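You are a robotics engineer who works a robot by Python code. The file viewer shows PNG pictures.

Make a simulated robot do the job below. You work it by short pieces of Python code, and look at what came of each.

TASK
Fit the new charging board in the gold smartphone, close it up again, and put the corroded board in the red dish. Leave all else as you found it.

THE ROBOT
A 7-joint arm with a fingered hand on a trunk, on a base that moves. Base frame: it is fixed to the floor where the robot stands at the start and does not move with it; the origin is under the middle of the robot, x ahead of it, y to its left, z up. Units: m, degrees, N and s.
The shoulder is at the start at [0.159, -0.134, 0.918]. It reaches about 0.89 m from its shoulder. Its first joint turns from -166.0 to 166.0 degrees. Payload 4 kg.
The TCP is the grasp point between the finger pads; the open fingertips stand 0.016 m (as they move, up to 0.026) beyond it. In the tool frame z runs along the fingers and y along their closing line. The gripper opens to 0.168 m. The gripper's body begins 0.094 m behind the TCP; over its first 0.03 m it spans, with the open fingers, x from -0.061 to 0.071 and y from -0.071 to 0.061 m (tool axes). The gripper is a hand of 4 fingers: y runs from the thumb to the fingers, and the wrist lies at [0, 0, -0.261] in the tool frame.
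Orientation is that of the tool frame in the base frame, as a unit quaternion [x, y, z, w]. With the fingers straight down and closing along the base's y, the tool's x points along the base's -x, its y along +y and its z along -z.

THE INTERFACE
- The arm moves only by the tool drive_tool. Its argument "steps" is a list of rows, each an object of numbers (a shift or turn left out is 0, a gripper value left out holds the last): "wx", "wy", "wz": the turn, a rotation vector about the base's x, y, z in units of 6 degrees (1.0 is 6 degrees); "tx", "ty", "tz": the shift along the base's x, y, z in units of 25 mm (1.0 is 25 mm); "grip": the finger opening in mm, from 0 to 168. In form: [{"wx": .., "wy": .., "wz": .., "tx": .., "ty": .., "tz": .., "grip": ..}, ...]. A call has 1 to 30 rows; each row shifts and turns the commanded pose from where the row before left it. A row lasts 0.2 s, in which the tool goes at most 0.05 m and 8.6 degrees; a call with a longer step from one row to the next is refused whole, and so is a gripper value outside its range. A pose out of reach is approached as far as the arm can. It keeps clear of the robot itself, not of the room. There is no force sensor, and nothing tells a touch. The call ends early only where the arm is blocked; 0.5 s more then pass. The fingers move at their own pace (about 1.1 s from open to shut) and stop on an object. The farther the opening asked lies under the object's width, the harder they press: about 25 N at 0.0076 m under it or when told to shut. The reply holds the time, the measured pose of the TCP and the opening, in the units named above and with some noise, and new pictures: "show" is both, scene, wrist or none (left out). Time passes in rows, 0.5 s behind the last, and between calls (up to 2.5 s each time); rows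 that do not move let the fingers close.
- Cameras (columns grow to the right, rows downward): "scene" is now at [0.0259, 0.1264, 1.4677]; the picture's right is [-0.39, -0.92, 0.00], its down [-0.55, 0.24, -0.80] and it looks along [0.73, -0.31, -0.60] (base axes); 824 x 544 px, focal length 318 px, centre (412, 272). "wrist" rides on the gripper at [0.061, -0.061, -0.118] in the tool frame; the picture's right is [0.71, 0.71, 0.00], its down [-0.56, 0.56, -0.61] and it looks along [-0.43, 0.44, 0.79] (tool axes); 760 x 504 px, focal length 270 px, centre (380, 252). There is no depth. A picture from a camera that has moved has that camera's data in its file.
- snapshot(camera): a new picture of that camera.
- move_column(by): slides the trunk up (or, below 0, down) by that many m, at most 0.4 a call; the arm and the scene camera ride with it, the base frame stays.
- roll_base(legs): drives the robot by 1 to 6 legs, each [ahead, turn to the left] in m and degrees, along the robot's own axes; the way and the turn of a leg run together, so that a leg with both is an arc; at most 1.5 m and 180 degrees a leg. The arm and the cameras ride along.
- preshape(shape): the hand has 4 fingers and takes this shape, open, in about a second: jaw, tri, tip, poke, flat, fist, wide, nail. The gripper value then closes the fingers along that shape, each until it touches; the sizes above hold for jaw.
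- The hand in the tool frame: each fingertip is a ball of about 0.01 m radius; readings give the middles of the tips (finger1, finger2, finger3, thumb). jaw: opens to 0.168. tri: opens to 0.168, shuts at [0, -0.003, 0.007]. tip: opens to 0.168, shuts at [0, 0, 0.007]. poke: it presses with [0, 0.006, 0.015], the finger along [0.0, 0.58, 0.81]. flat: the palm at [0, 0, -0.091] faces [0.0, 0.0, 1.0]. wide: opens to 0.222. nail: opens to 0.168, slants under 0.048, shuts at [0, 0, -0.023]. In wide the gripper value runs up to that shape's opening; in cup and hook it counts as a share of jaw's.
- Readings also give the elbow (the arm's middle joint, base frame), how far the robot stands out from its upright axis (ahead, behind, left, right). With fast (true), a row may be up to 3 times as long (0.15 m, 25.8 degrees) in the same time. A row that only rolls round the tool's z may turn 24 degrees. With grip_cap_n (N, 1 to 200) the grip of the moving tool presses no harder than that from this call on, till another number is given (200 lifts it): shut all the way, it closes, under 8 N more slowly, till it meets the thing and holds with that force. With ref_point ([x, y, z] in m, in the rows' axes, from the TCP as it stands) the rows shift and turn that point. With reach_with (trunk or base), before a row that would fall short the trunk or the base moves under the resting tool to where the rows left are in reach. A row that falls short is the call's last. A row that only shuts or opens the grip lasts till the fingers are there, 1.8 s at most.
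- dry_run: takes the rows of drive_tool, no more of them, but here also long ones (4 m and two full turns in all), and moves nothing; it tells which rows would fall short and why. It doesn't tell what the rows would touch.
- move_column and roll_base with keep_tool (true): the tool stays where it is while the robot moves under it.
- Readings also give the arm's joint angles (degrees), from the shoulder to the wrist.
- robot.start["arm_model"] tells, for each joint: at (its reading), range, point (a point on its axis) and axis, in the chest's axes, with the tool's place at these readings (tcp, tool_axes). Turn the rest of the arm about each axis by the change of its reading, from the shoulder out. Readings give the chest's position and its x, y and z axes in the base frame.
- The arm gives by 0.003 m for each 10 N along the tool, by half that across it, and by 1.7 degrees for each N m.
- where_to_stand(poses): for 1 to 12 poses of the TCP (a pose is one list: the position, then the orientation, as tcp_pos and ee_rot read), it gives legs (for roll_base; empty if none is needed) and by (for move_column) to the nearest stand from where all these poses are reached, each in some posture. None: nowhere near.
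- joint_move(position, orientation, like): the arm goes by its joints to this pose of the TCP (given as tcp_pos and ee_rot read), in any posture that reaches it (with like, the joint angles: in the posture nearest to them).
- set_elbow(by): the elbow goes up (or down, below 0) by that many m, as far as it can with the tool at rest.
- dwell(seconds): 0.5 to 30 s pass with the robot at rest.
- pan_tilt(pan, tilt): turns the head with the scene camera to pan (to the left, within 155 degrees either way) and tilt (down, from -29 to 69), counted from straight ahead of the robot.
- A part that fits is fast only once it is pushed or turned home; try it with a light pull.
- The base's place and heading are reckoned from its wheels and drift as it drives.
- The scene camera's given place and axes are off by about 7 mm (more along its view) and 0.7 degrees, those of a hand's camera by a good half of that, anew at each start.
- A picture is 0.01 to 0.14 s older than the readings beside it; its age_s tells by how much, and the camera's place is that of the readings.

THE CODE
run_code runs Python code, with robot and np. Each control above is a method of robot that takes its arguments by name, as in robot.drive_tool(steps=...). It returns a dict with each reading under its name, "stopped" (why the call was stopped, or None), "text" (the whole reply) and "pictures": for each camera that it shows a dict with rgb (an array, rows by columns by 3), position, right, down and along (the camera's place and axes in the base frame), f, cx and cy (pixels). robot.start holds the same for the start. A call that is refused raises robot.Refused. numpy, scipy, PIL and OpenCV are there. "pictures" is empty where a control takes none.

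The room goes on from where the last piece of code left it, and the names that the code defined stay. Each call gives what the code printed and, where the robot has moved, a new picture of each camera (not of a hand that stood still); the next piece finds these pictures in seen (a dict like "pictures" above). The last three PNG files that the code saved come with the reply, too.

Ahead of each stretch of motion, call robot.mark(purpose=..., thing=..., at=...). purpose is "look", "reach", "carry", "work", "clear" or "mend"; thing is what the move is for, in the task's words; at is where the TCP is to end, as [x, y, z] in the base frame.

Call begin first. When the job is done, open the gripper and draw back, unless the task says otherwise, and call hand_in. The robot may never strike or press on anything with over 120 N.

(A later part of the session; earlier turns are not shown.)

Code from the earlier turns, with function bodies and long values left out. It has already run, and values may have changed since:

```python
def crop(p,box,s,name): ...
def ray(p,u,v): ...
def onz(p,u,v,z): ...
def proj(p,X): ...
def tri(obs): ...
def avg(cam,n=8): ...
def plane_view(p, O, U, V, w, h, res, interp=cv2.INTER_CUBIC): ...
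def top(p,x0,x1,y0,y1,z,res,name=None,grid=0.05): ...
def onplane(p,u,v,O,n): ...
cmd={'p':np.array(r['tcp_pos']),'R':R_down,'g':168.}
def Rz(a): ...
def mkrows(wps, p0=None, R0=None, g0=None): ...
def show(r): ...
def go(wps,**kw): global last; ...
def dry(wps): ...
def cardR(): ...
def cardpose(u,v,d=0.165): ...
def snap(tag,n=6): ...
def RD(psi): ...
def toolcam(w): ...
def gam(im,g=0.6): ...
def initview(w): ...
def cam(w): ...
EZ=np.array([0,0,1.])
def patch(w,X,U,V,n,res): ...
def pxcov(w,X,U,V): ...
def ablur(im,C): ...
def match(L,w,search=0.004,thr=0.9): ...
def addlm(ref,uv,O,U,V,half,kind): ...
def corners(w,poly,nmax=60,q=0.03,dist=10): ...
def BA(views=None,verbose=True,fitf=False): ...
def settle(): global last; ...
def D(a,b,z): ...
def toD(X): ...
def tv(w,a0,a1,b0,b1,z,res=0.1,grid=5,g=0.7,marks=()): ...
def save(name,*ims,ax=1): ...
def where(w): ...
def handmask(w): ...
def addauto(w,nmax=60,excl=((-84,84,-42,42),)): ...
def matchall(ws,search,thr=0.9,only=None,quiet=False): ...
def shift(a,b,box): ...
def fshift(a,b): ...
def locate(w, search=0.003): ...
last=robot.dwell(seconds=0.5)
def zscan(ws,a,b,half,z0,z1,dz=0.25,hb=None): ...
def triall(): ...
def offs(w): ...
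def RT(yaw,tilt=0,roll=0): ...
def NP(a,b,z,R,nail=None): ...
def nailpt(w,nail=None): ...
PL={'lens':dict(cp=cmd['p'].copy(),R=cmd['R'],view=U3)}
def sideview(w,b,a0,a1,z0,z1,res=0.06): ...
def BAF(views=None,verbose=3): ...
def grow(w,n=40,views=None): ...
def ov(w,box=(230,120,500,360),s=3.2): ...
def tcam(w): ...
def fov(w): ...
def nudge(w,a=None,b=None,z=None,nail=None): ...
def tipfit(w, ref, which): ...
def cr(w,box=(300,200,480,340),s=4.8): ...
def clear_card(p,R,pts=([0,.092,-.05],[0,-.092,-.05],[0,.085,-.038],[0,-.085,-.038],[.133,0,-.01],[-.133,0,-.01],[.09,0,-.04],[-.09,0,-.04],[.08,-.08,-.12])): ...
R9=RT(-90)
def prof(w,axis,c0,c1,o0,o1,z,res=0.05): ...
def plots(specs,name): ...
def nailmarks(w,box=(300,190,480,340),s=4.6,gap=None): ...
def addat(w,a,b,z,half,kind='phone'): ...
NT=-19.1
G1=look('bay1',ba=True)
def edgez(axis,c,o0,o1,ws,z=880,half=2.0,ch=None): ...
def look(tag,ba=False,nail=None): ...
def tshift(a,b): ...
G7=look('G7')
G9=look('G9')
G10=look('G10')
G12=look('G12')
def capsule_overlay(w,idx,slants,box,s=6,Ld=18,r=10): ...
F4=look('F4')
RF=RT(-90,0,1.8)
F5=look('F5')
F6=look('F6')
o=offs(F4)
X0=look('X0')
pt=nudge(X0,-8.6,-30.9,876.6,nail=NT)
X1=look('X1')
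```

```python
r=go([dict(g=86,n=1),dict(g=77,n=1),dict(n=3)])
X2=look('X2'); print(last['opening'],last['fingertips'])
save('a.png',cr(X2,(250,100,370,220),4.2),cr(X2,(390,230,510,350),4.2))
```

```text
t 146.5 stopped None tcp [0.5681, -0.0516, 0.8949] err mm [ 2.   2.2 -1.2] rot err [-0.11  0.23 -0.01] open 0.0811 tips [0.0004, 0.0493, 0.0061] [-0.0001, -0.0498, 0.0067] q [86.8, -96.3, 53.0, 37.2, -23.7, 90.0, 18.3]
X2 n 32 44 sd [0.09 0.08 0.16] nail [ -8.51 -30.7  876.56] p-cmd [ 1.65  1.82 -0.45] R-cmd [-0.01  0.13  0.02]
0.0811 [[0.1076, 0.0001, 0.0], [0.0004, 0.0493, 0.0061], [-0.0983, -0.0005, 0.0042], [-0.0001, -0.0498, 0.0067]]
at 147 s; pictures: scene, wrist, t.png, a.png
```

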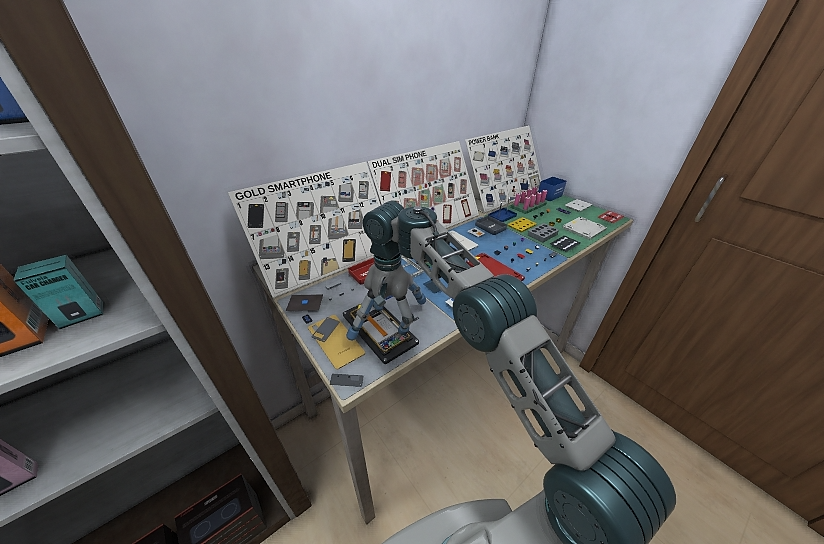

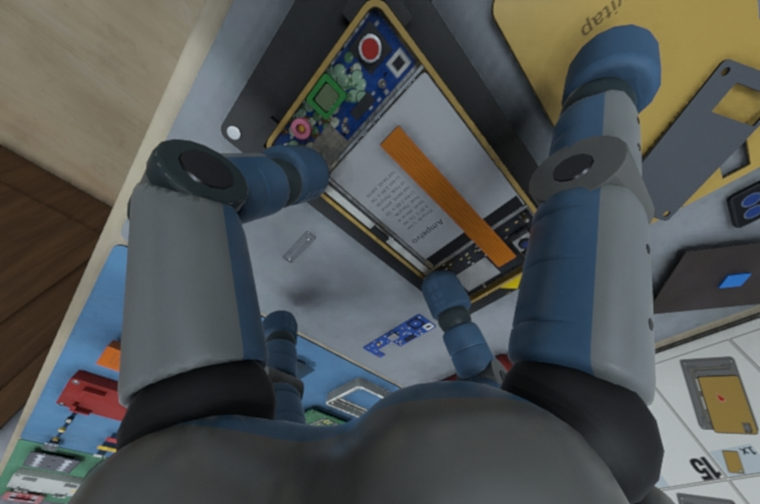

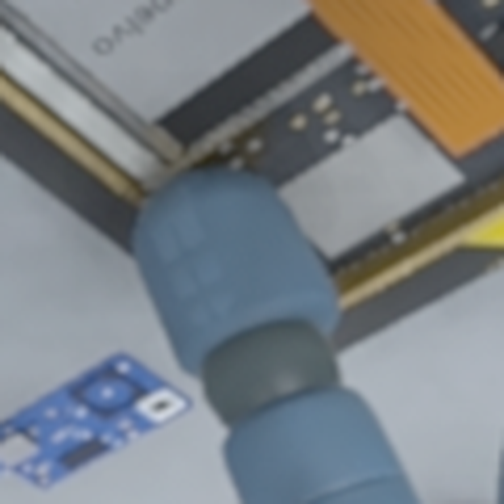

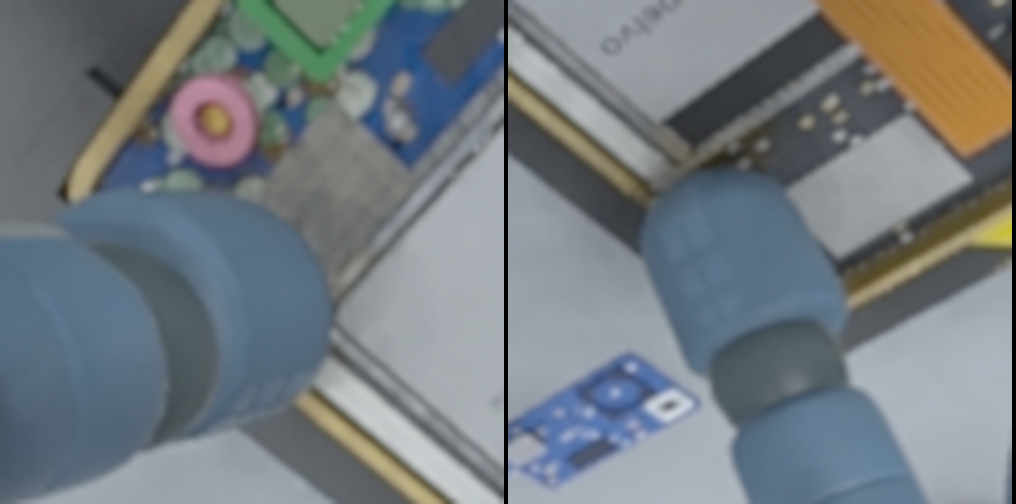

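```python
p0=cmd['p'].copy()
robot.mark(purpose='work',thing='white coax cable',at=list(p0+EZ*0.009))
r=go([dict(p=p0+EZ*0.009,step=0.002)])
X3=look('X3'); print(last['opening'],last['fingertips'])
save('a.png',cr(X2,(310,160,450,300),3.8),cr(X3,(310,160,450,300),3.8))
```

```text
t 147.8 stopped None tcp [0.568, -0.0525, 0.9062] err mm [1.9 1.3 1.1] rot err [-0.11  0.23 -0.01] open 0.0805 tips [-0.0004, 0.0491, 0.0075] [0.0001, -0.0494, 0.0054] q [84.8, -94.3, 50.7, 39.5, -23.2, 90.0, 17.9]
X3 n 42 53 sd [0.08 0.08 0.16] nail [ -8.01 -31.3  885.65] p-cmd [ 2.29  1.36 -0.36] R-cmd [0.   0.16 0.05]
0.0805 [[0.1088, -0.0002, -0.0007], [-0.0004, 0.0491, 0.0075], [-0.0979, 0.0004, 0.0049], [0.0001, -0.0494, 0.0054]]
at 148 s; pictures: scene, wrist, t.png, a.png
```

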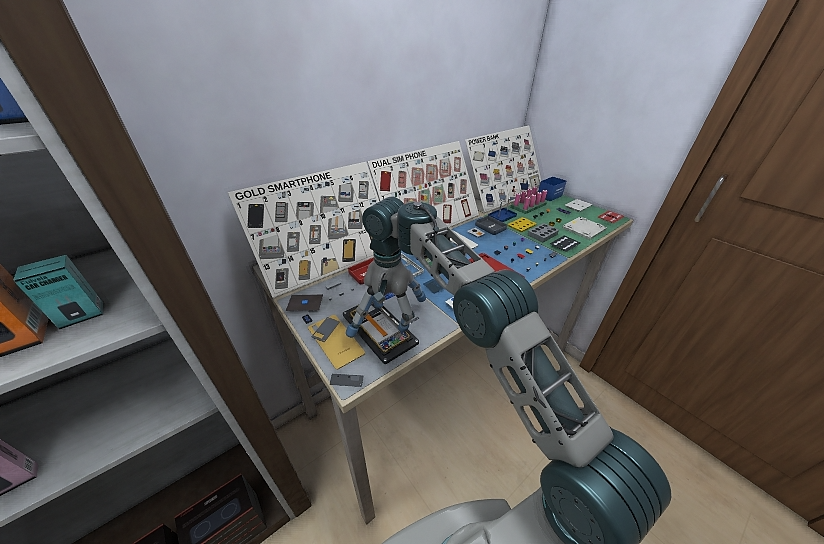

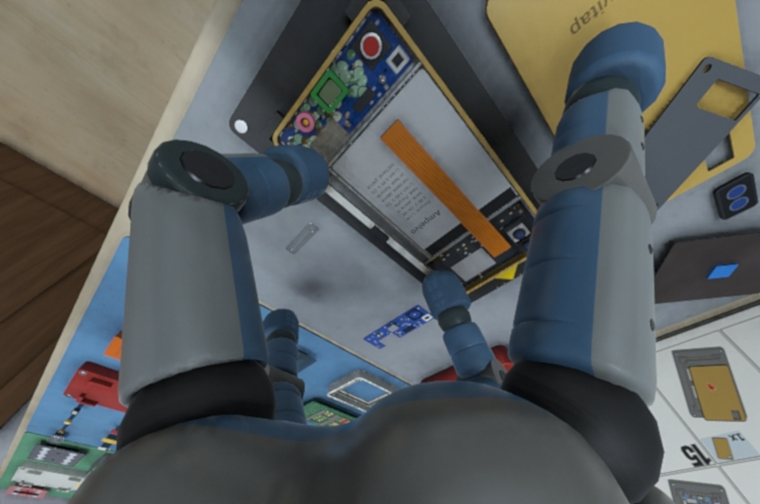

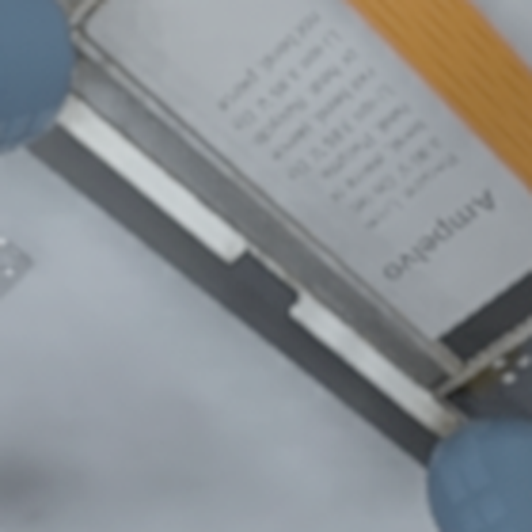

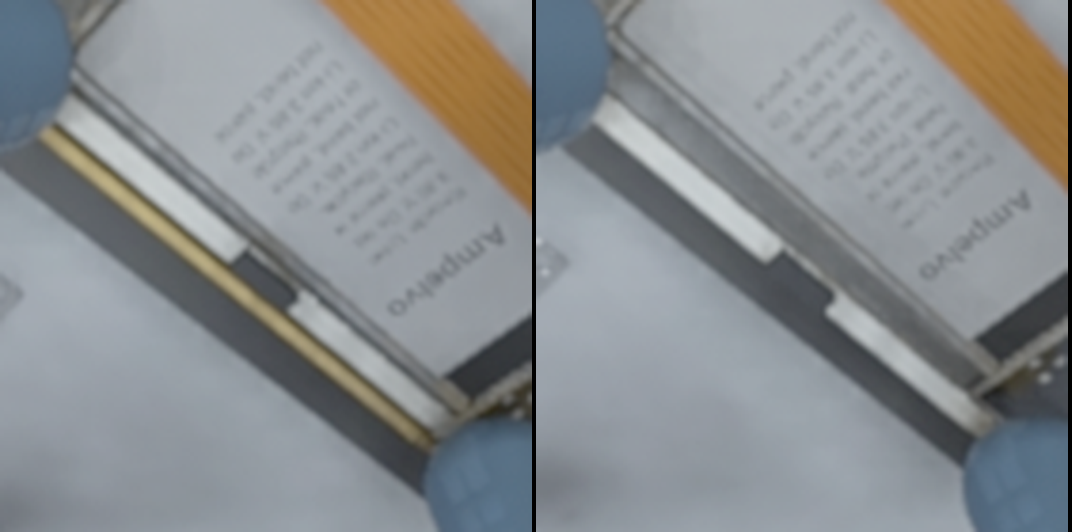

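```python
PL['coax']=dict(grip=X2,lift=X3,orig=X1,R=R9)
plots([('coax seat','b',-42,-24,879.4,[(X2,-40,-30),(X2,-10,-6),(X2,15,25)]),
       ('coax up','b',-42.6,-24.6,888.5,[(X3,-40,-30),(X3,-10,-6),(X3,15,25)])],'a.png')
save('b.png',tv(X2,-55,40,-42,-22,879.4,res=0.1),tv(X3,-54.5,40.5,-42.6,-22.6,888.5,res=0.1))
```

```text
at 148 s; pictures: a.png, b.png
```

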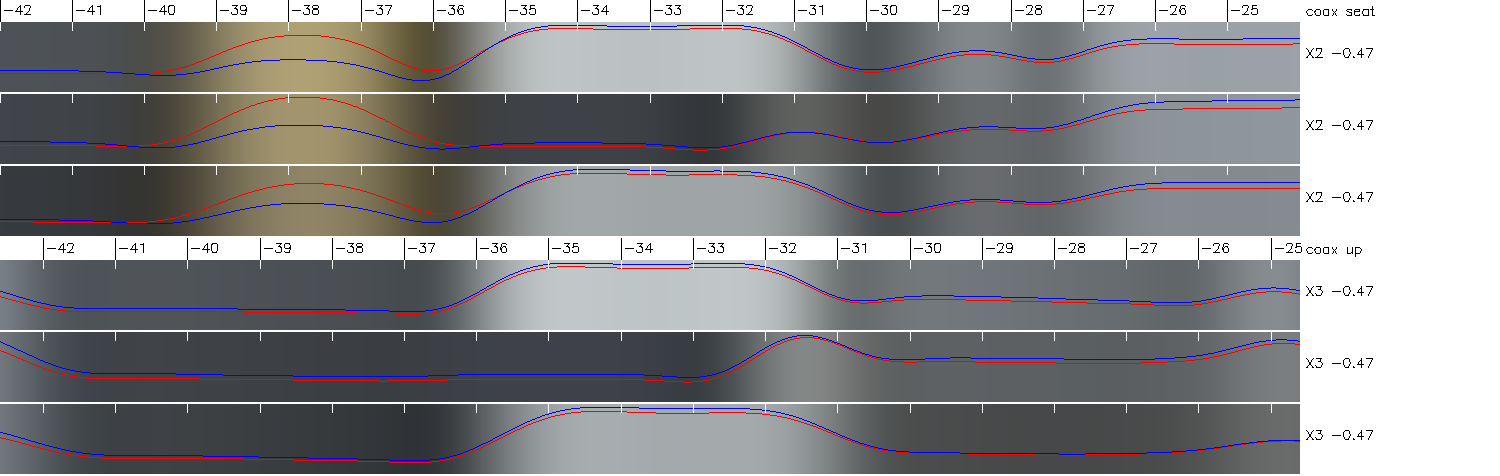

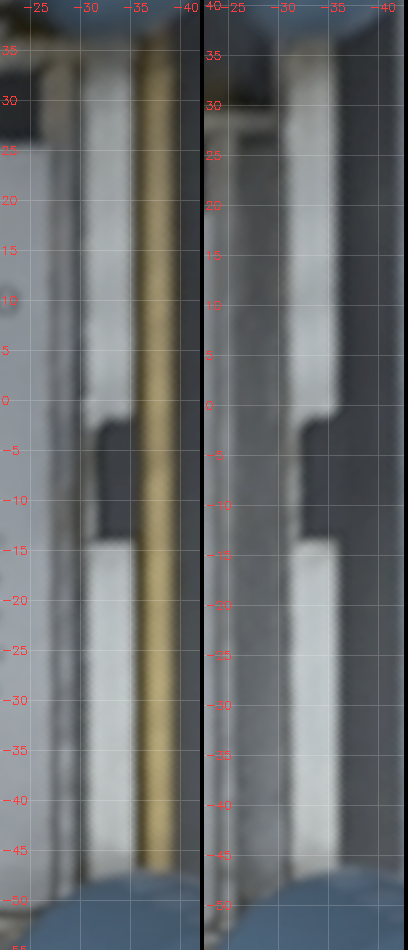

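```python
o=np.array([2.1,1.7,-0.3])/1e3
pt=NP(10,-13.8,878.2,RF,NT)-o
robot.mark(purpose='carry',thing='white coax cable',at=list(pt))
r=go([dict(p=pt+EZ*0.009,R=RF,step=0.009),dict(p=pt,step=0.003)])
X4=look('X4'); print(last['opening'],last['fingertips'])
save('a.png',cr(X3,(310,160,450,300),3.8),cr(X4,(310,160,450,300),3.8))
```

```text
t 149.3 stopped None tcp [0.5825, -0.0318, 0.8974] err mm [ 2.8  0.7 -0.2] rot err [-0.07 -0.17 -0.01] open 0.0805 tips [-0.0002, 0.0498, 0.0057] [-0.0001, -0.0496, 0.0055] q [77.4, -89.6, 51.5, 39.7, -20.6, 90.5, 18.0]
X4 n 42 57 sd [0.07 0.08 0.12] nail [  9.35 -14.37 878.27] p-cmd [ 1.57  1.01 -0.23] R-cmd [-0.08 -0.12  0.02]
0.0805 [[0.1088, -0.0002, -0.0007], [-0.0002, 0.0498, 0.0057], [-0.0979, 0.0004, 0.0049], [-0.0001, -0.0496, 0.0055]]
at 149 s; pictures: scene, wrist, t.png, a.png
```

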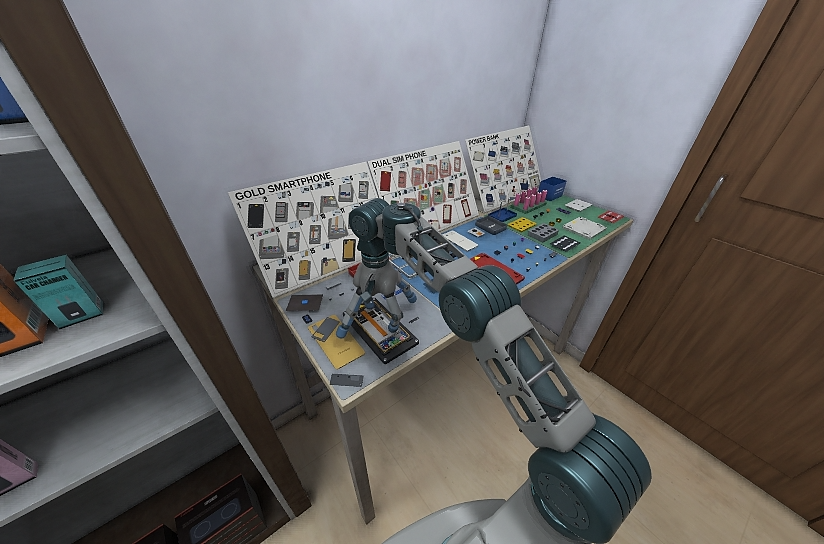

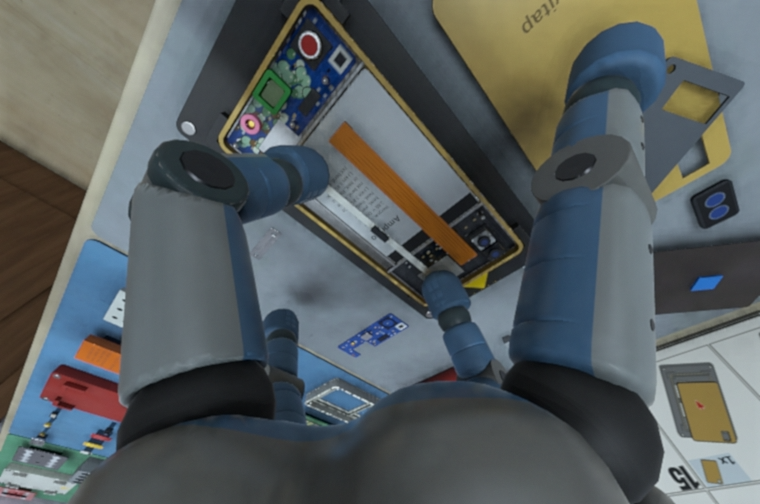

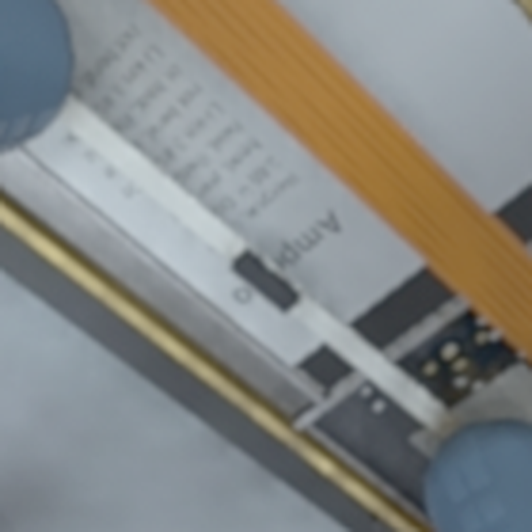

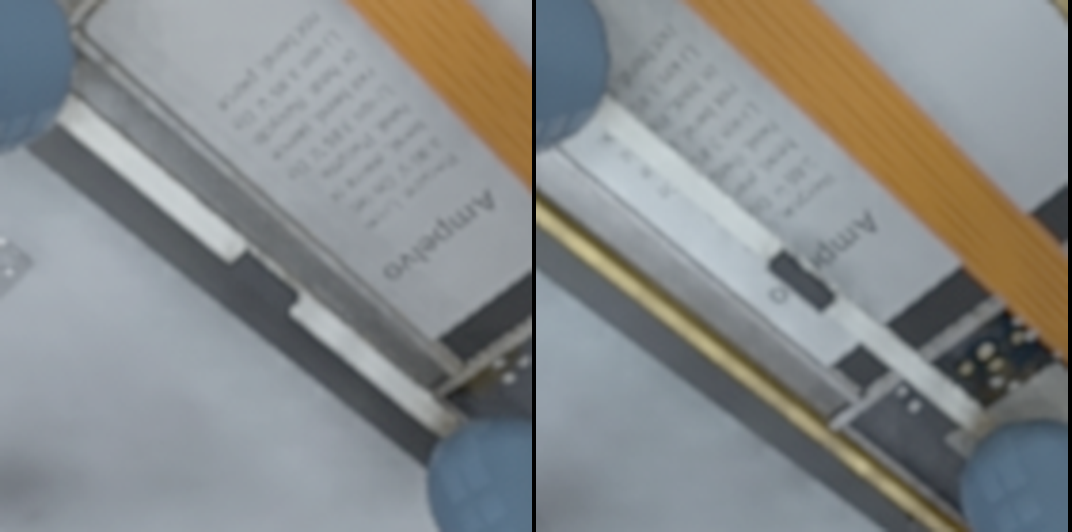

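```python
PL['coax'].update(cp=cmd['p'].copy(),R=RF,view=X4)
robot.mark(purpose='clear',thing='white coax cable',at=list(cmd['p']+EZ*0.02))
r=go([dict(g=90,n=1),dict(n=1),dict(p=cmd['p']+EZ*0.006,n=1),dict(p=cmd['p']+EZ*0.02,n=1)])
X5=look('X5'); PL['coax']['after']=X5; print(last['opening'],last['fingertips'])
save('b.png',tv(X5,-90,85,-45,45,880.5,res=0.18,grid=10),tv(X5,-85,-45,-42,40,879,res=0.12))
```

```text
t 151.1 stopped None tcp [0.581, -0.0302, 0.9152] err mm [ 1.3  2.3 -2.4] rot err [-0.07 -0.17  0.16] open 0.0908 tips [-0.0006, 0.0553, 0.007] [0.0, -0.0549, 0.0068] q [73.0, -85.2, 46.1, 45.1, -19.5, 90.4, 16.9]
X5 n 30 44 sd [0.09 0.11 0.15] nail [  9.51 -13.79 896.95] p-cmd [ 1.56  1.6  -1.55] R-cmd [-0.03 -0.2   0.08]
0.0908 [[0.1238, 0.0002, -0.0125], [-0.0006, 0.0553, 0.007], [-0.1241, -0.0001, -0.013], [0.0, -0.0549, 0.0068]]
at 151 s; pictures: scene, wrist, b.png
```

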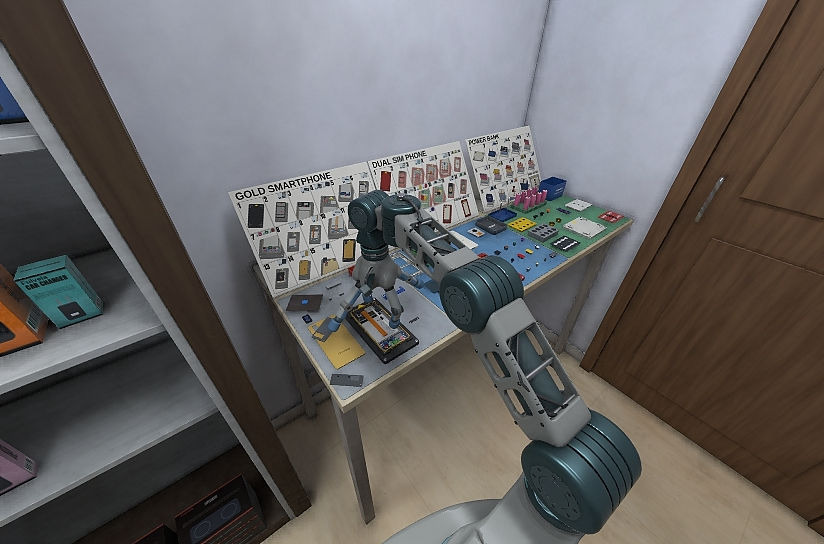

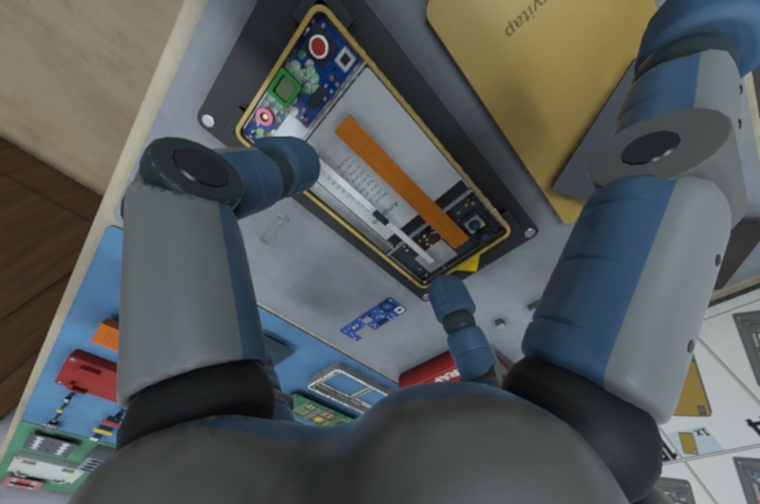

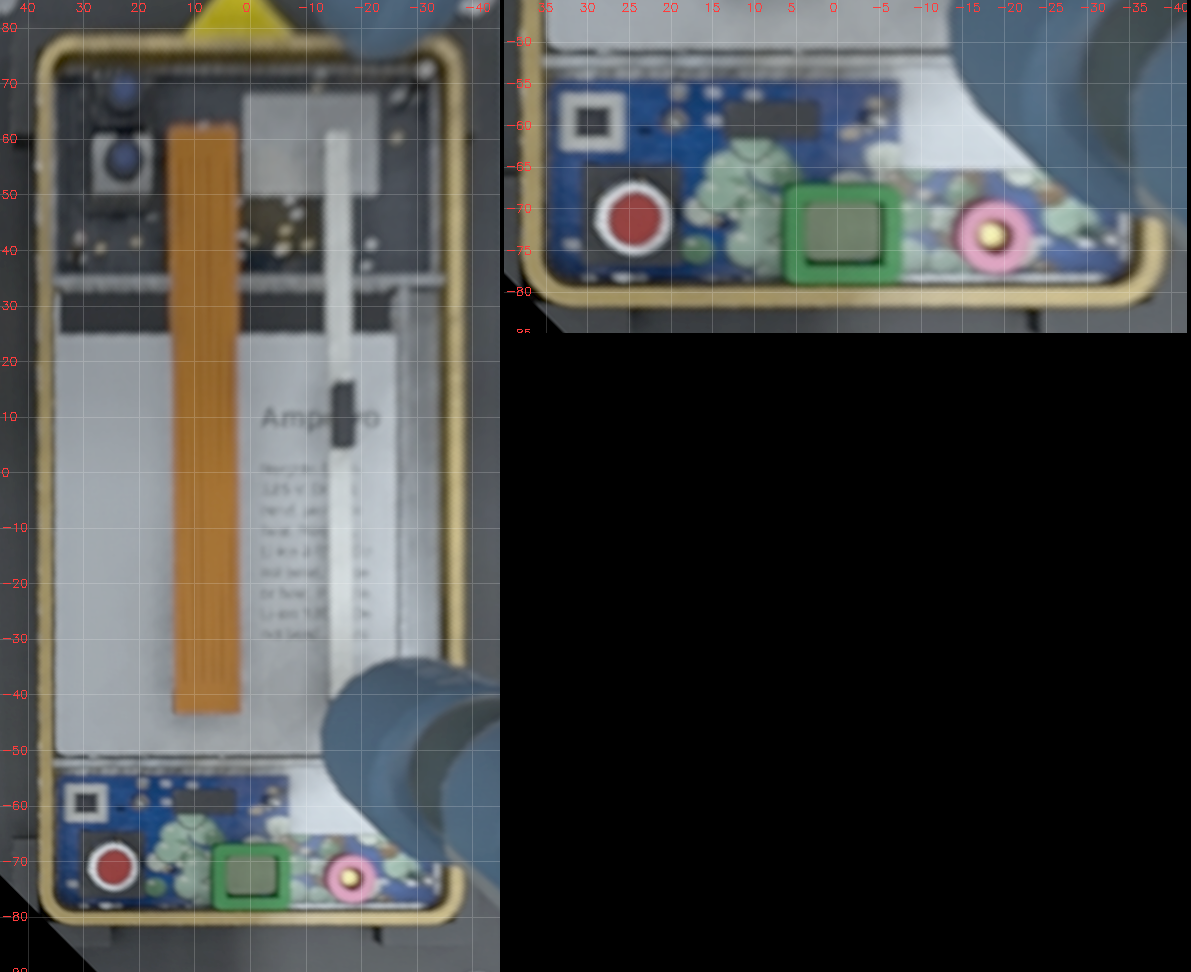

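```python
vs=[G7,G9,G1,G12,G10,X4,X5]
for w in vs: 
    c=toD(cam(w)['position']); print(w['tag'],np.round([(-73.8-c[0])/(c[2]-878),(-32-c[1])/(c[2]-878)],2))
save('a.png',*[tv(w,-82,-64,-41,-23,875.4,res=0.05,grid=2) for w in vs[:4]])
save('b.png',*[tv(w,-82,-64,-41,-23,875.4,res=0.05,grid=2) for w in vs[4:]])
save('c.png',*[tv(w,-68,-50,-14,4,875.4,res=0.05,grid=2) for w in (X0,X1,X5,G12)])
```

```text
G7 [0.34 0.16]
G9 [0.32 0.15]
bay1 [0.3  0.15]
G12 [0.1 0.8]
G10 [0.13 1.03]
X4 [-0.2  -0.57]
X5 [-0.17 -0.5 ]
at 151 s; pictures: a.png, b.png, c.png
```

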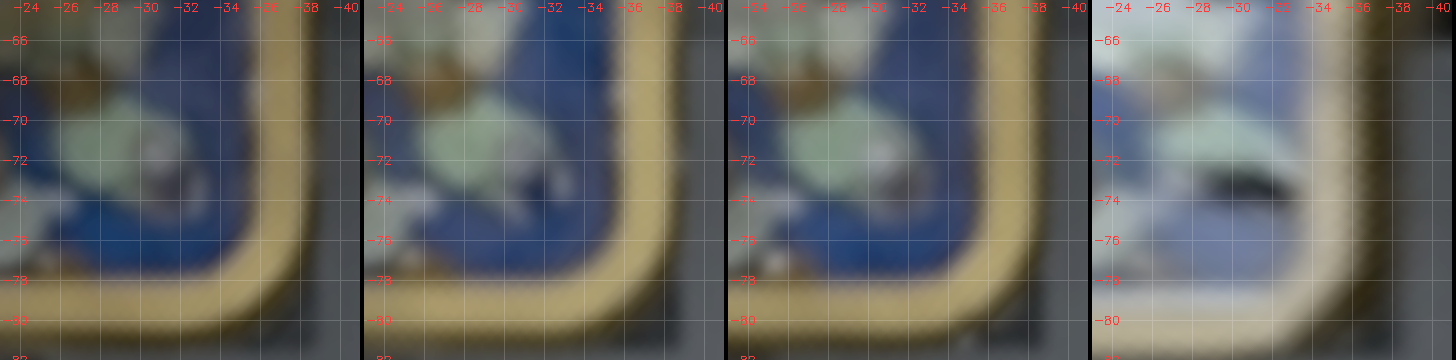

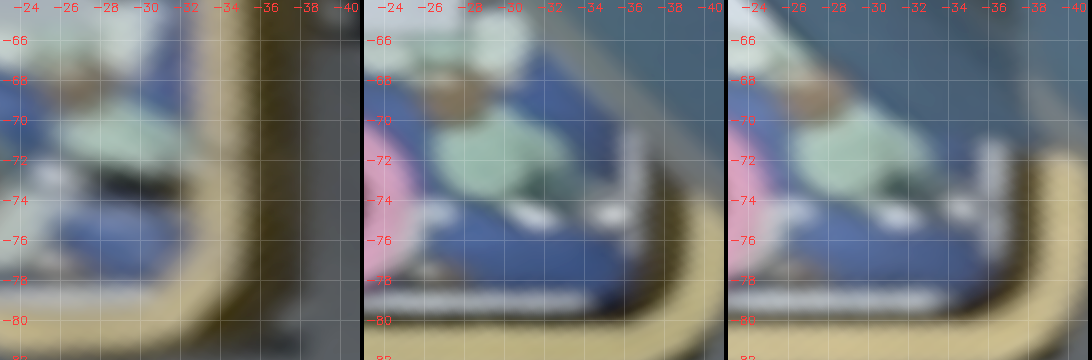

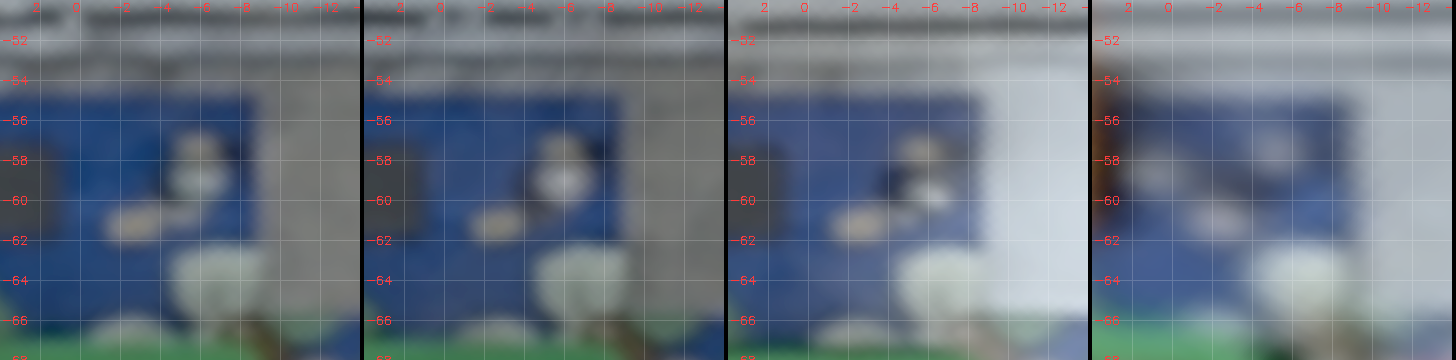

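```python
RG=RT(-2,13)
robot.mark(purpose='reach',thing='green USB gasket',at=list(NP(-69.8,-0.5,878,RG)))
last=robot.preshape(shape='nail'); cmd['g']=168
o=np.array([2.4,0.3,-0.6])/1e3
wps=[dict(p=NP(-66,-2,918,RG)-o,R=RG,g=10,step=0.02,rstep=8.2),dict(p=NP(-69.8,-0.5,886,RG)-o,step=0.012),dict(n=2)]
dry(wps[:2])
r=go(wps)
Y0=look('Y0'); print(last['opening'],last['fingertips'])
save('a.png',nailmarks(Y0,(310,170,460,300),6))
save('b.png',tv(Y0,-85,-45,-42,40,879.5,res=0.08))
```

```text
every row is in reach
fingertips at the last pose, as now bent (base frame): [[0.383, -0.064, 0.859], [0.484, 0.054, 0.867], [0.618, -0.011, 0.915], [0.526, -0.127, 0.867]]
t 155.7 stopped None tcp [0.5026, -0.0376, 0.8723] err mm [ 1.7  0.6 -2.8] rot err [0.25 0.08 0.18] open 0.0097 tips [0.0005, 0.0135, -0.0239] [-0.0005, -0.0142, -0.0229] q [123.1, -125.0, 70.8, 7.3, -73.7, 87.3, -27.0]
Y0 n 39 55 sd [0.16 0.14 0.19] nail [-70.69  -0.46 885.02] p-cmd [ 1.48  0.14 -1.59] R-cmd [0.12 0.21 0.16]
0.0097 [[0.1238, 0.0002, -0.0125], [0.0005, 0.0135, -0.0239], [-0.1241, -0.0001, -0.013], [-0.0005, -0.0142, -0.0229]]
at 156 s; pictures: scene, wrist, t.png, a.png, b.png
```

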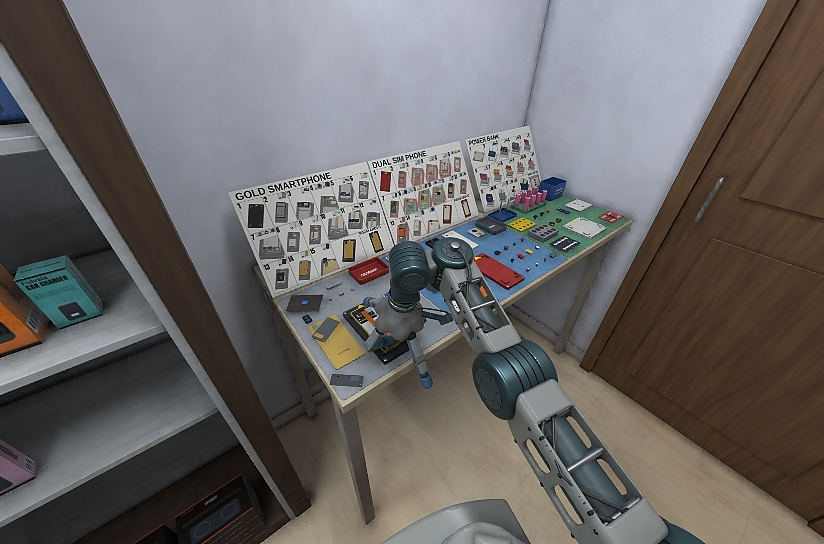

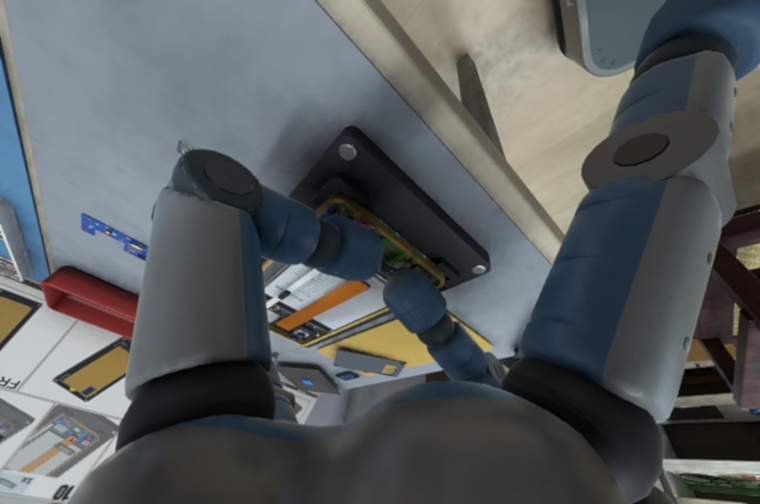

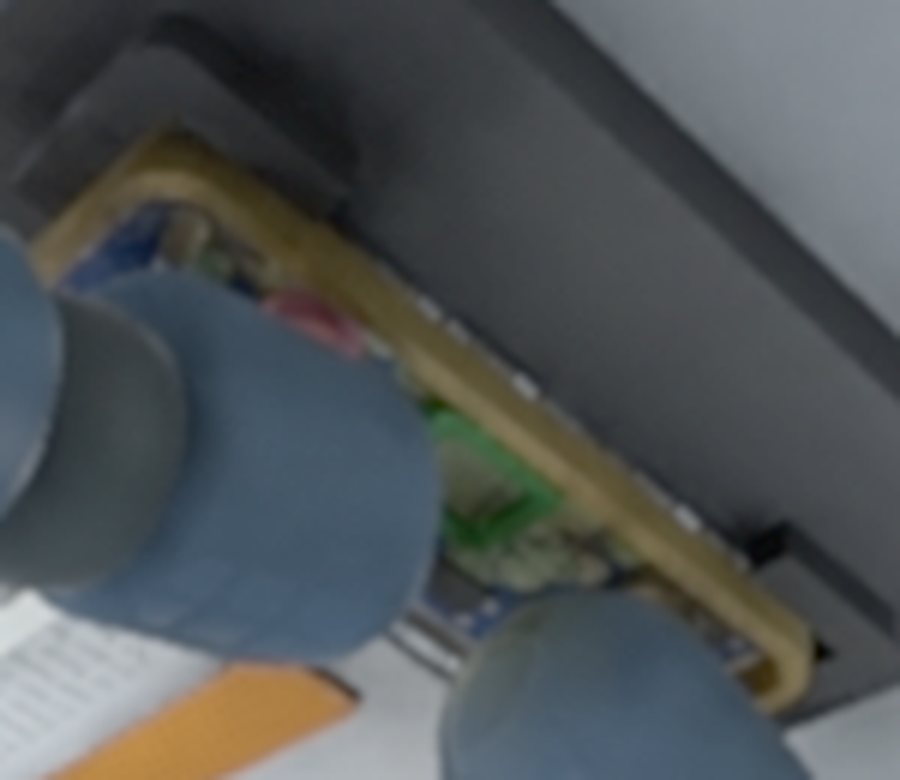

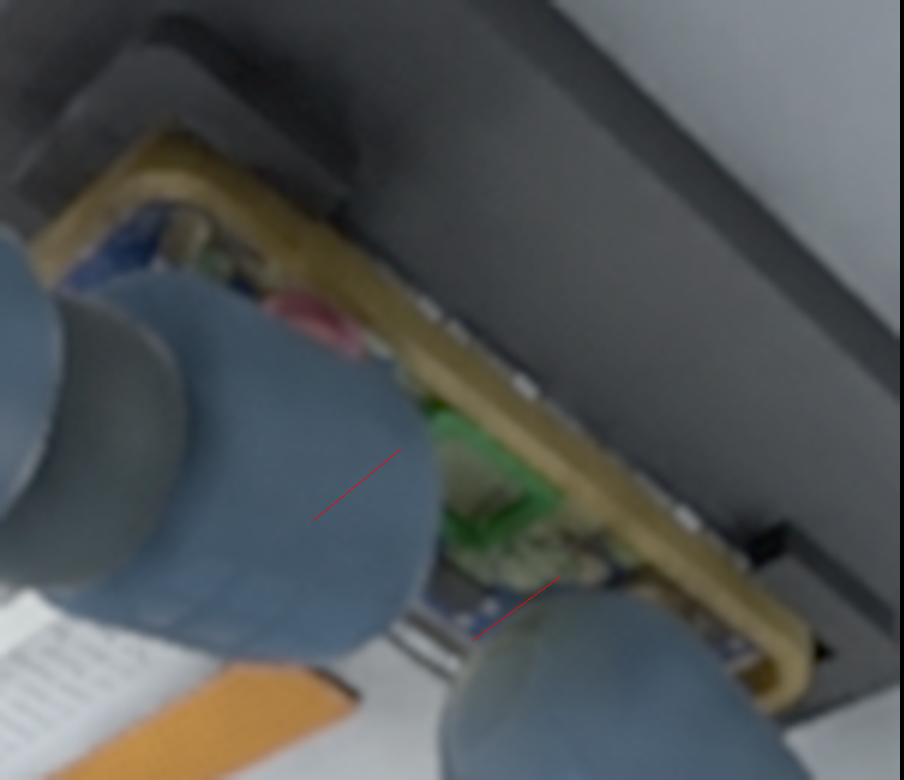

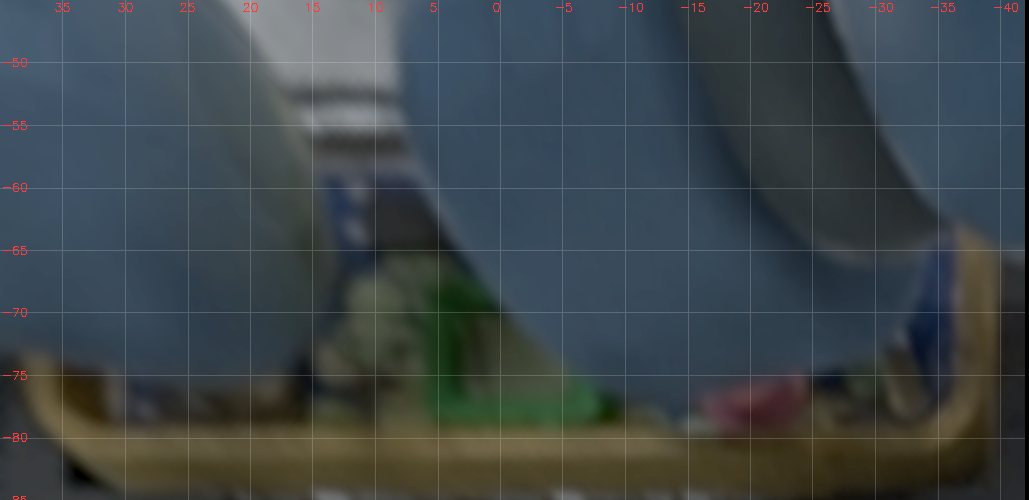

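```python
pt=nudge(Y0,-69.9,-0.2,877.6)
r=go([dict(p=pt+EZ*0.002,step=0.003),dict(p=pt,n=1),dict(n=1)])
Y1=look('Y1'); print(last['opening'],last['fingertips']); print(fshift(Y0,Y1))
save('a.png',nailmarks(Y0,(330,200,450,310),4.3),nailmarks(Y1,(330,200,450,310),4.3))
```

```text
t 156.6 stopped None tcp [0.5051, -0.0361, 0.8671] err mm [ 3.5  1.6 -0.6] rot err [0.25 0.08 0.18] open 0.0098 tips [0.0005, 0.0135, -0.0239] [-0.0005, -0.0142, -0.0229] q [122.9, -124.9, 72.3, 5.9, -73.7, 87.3, -27.0]
Y1 n 37 49 sd [0.14 0.15 0.16] nail [-68.94  -0.34 878.75] p-cmd [ 2.44  0.25 -0.44] R-cmd [0.13 0.24 0.15]
0.0098 [[0.1246, -0.0001, -0.0129], [0.0005, 0.0135, -0.0239], [-0.1241, -0.0001, -0.013], [-0.0005, -0.0142, -0.0229]]
((array([0.15, 1.39]), 0.74), (array([ 0.03, -0.2 ]), 0.8), (array([-3.87,  1.79]), 0.52))
at 157 s; pictures: scene, wrist, t.png, a.png
```

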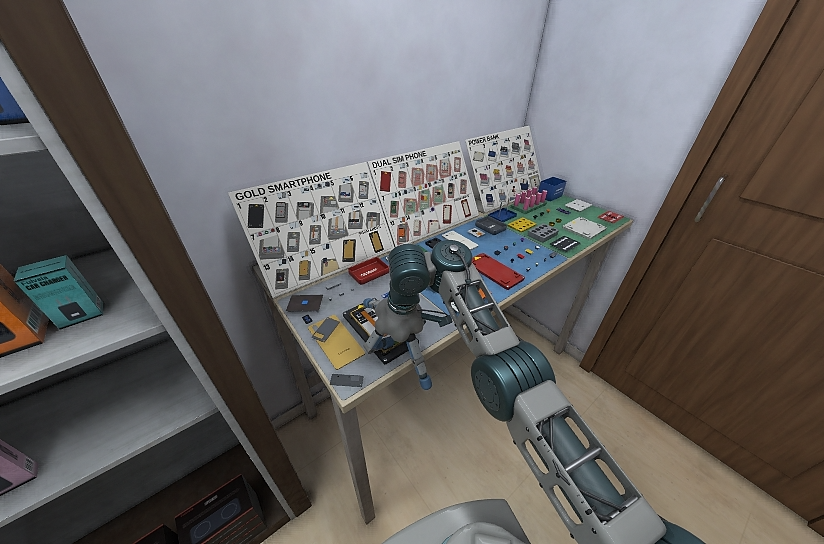

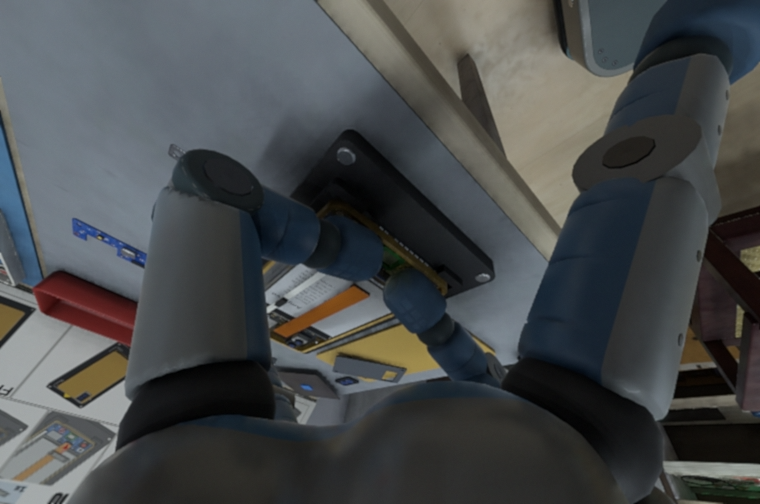

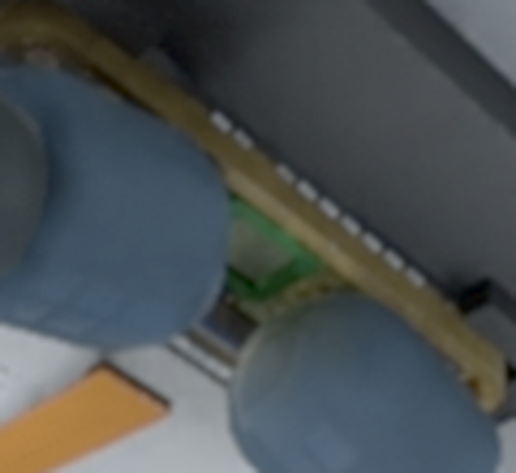

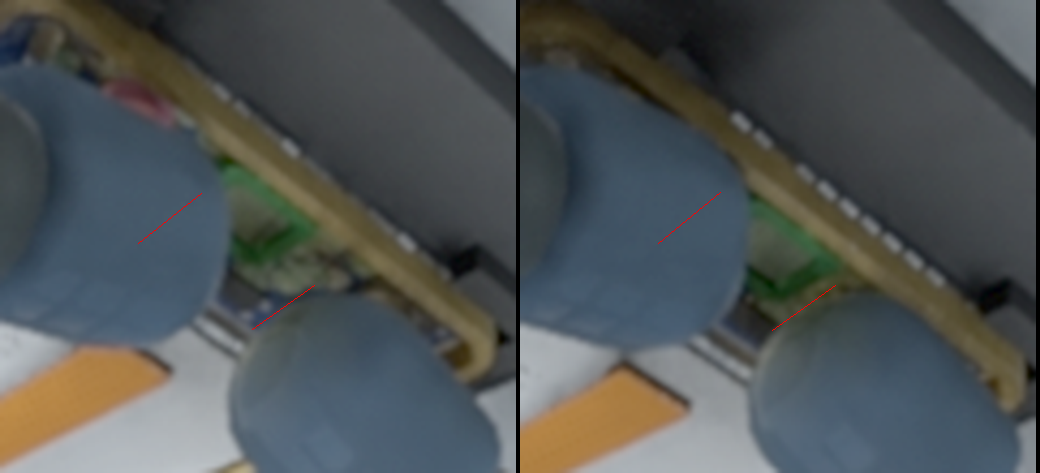

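```python
def nsh(a,b): return shift(a,b,(300,228,350,258)),shift(a,b,(424,312,452,342))
print(nsh(Y0,Y1))
save('a.png',cr(Y0,(260,190,480,370),3),cr(Y1,(260,190,480,370),3))
```

```text
((array([-0.03,  0.15]), 0.99), (array([ 0.19, -0.1 ]), 0.94))
at 157 s; pictures: t.png, a.png
```

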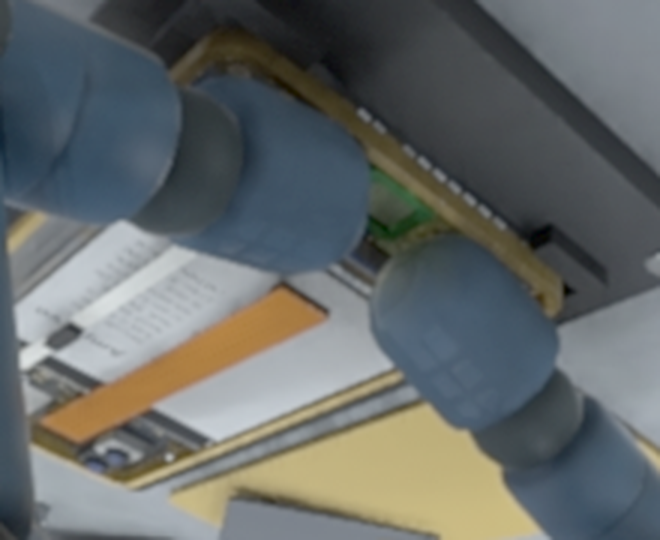

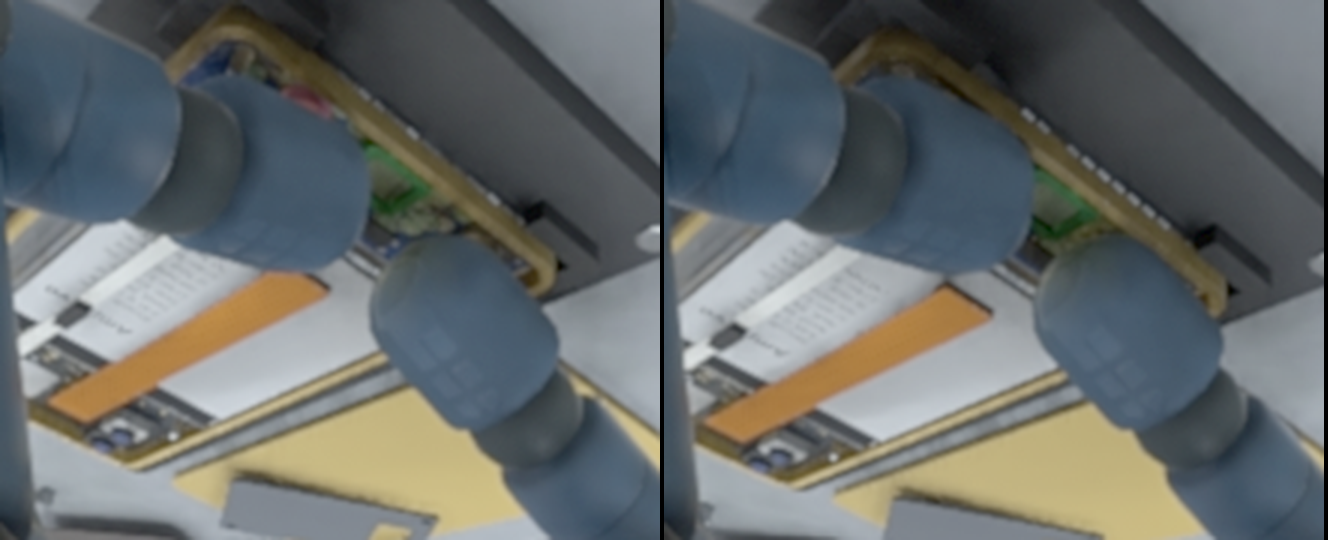

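```python
pt=nudge(Y1,-70.2,-0.2,877.4)
r=go([dict(p=pt,n=1)])
Y2=look('Y2'); print(last['opening'],last['fingertips']); print(nsh(Y0,Y2))
```

```text
t 157.8 stopped None tcp [0.5034, -0.0368, 0.8657] err mm [ 3.1  1.1 -0.6] rot err [0.13 0.07 0.16] open 0.0104 tips [0.0005, 0.0135, -0.0239] [-0.0002, -0.0144, -0.0242] q [123.6, -125.4, 72.6, 5.5, -74.1, 87.3, -26.7]
Y2 n 36 49 sd [0.15 0.16 0.17] nail [-70.59   0.16 877.29] p-cmd [ 1.96  0.49 -0.55] R-cmd [0.08 0.23 0.16]
0.0104 [[0.1246, -0.0001, -0.0129], [0.0005, 0.0135, -0.0239], [-0.1241, -0.0001, -0.013], [-0.0002, -0.0144, -0.0242]]
((array([-0.87,  0.26]), 0.98), (array([ 0.2 , -0.07]), 0.93))
at 158 s; pictures: scene, wrist
```

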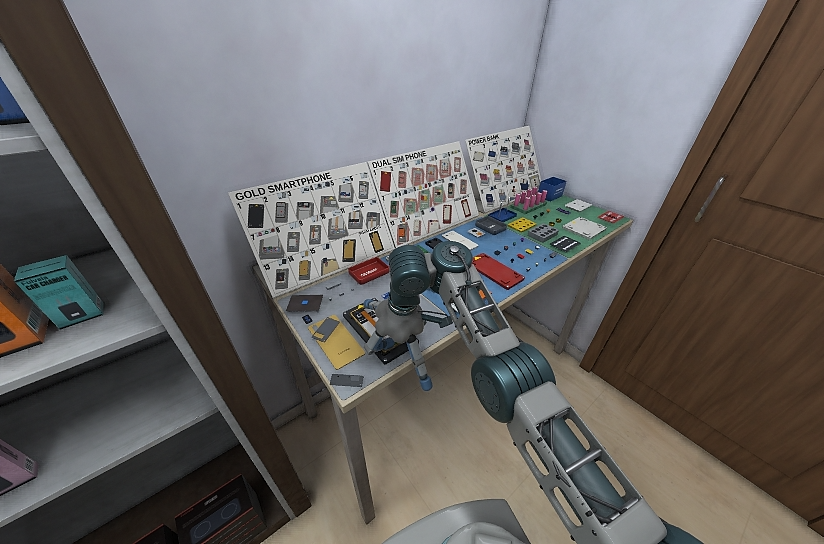

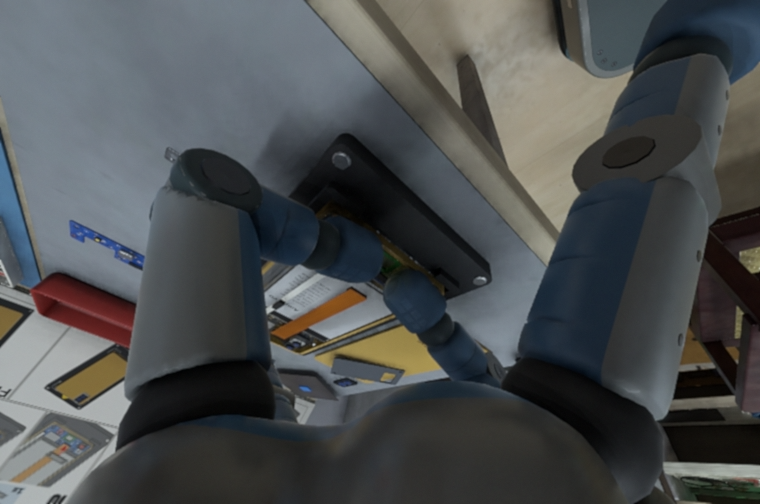

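```python
r=go([dict(g=2.5,n=1),dict(n=2)])
Y3=look('Y3'); print(last['opening'],last['fingertips']); print(nsh(Y2,Y3))
save('a.png',cr(Y2,(330,200,450,310),4.3),cr(Y3,(330,200,450,310),4.3))
```

```text
t 159.7 stopped None tcp [0.5032, -0.0369, 0.8661] err mm [ 2.9  1.  -0.2] rot err [0.25 0.08 0.18] open 0.0055 tips [-0.0006, 0.0121, -0.0235] [0.0004, -0.0119, -0.0243] q [123.6, -125.4, 72.5, 5.7, -74.1, 87.3, -26.7]
Y3 n 36 56 sd [0.16 0.17 0.19] nail [-70.77   0.09 877.65] p-cmd [ 1.82  0.4  -0.19] R-cmd [0.17 0.21 0.14]
0.0055 [[0.106, 0.0005, 0.0], [-0.0006, 0.0121, -0.0235], [-0.1072, 0.0003, 0.0007], [0.0004, -0.0119, -0.0243]]
(None, None)
at 160 s; pictures: scene, wrist, t.png, a.png
```

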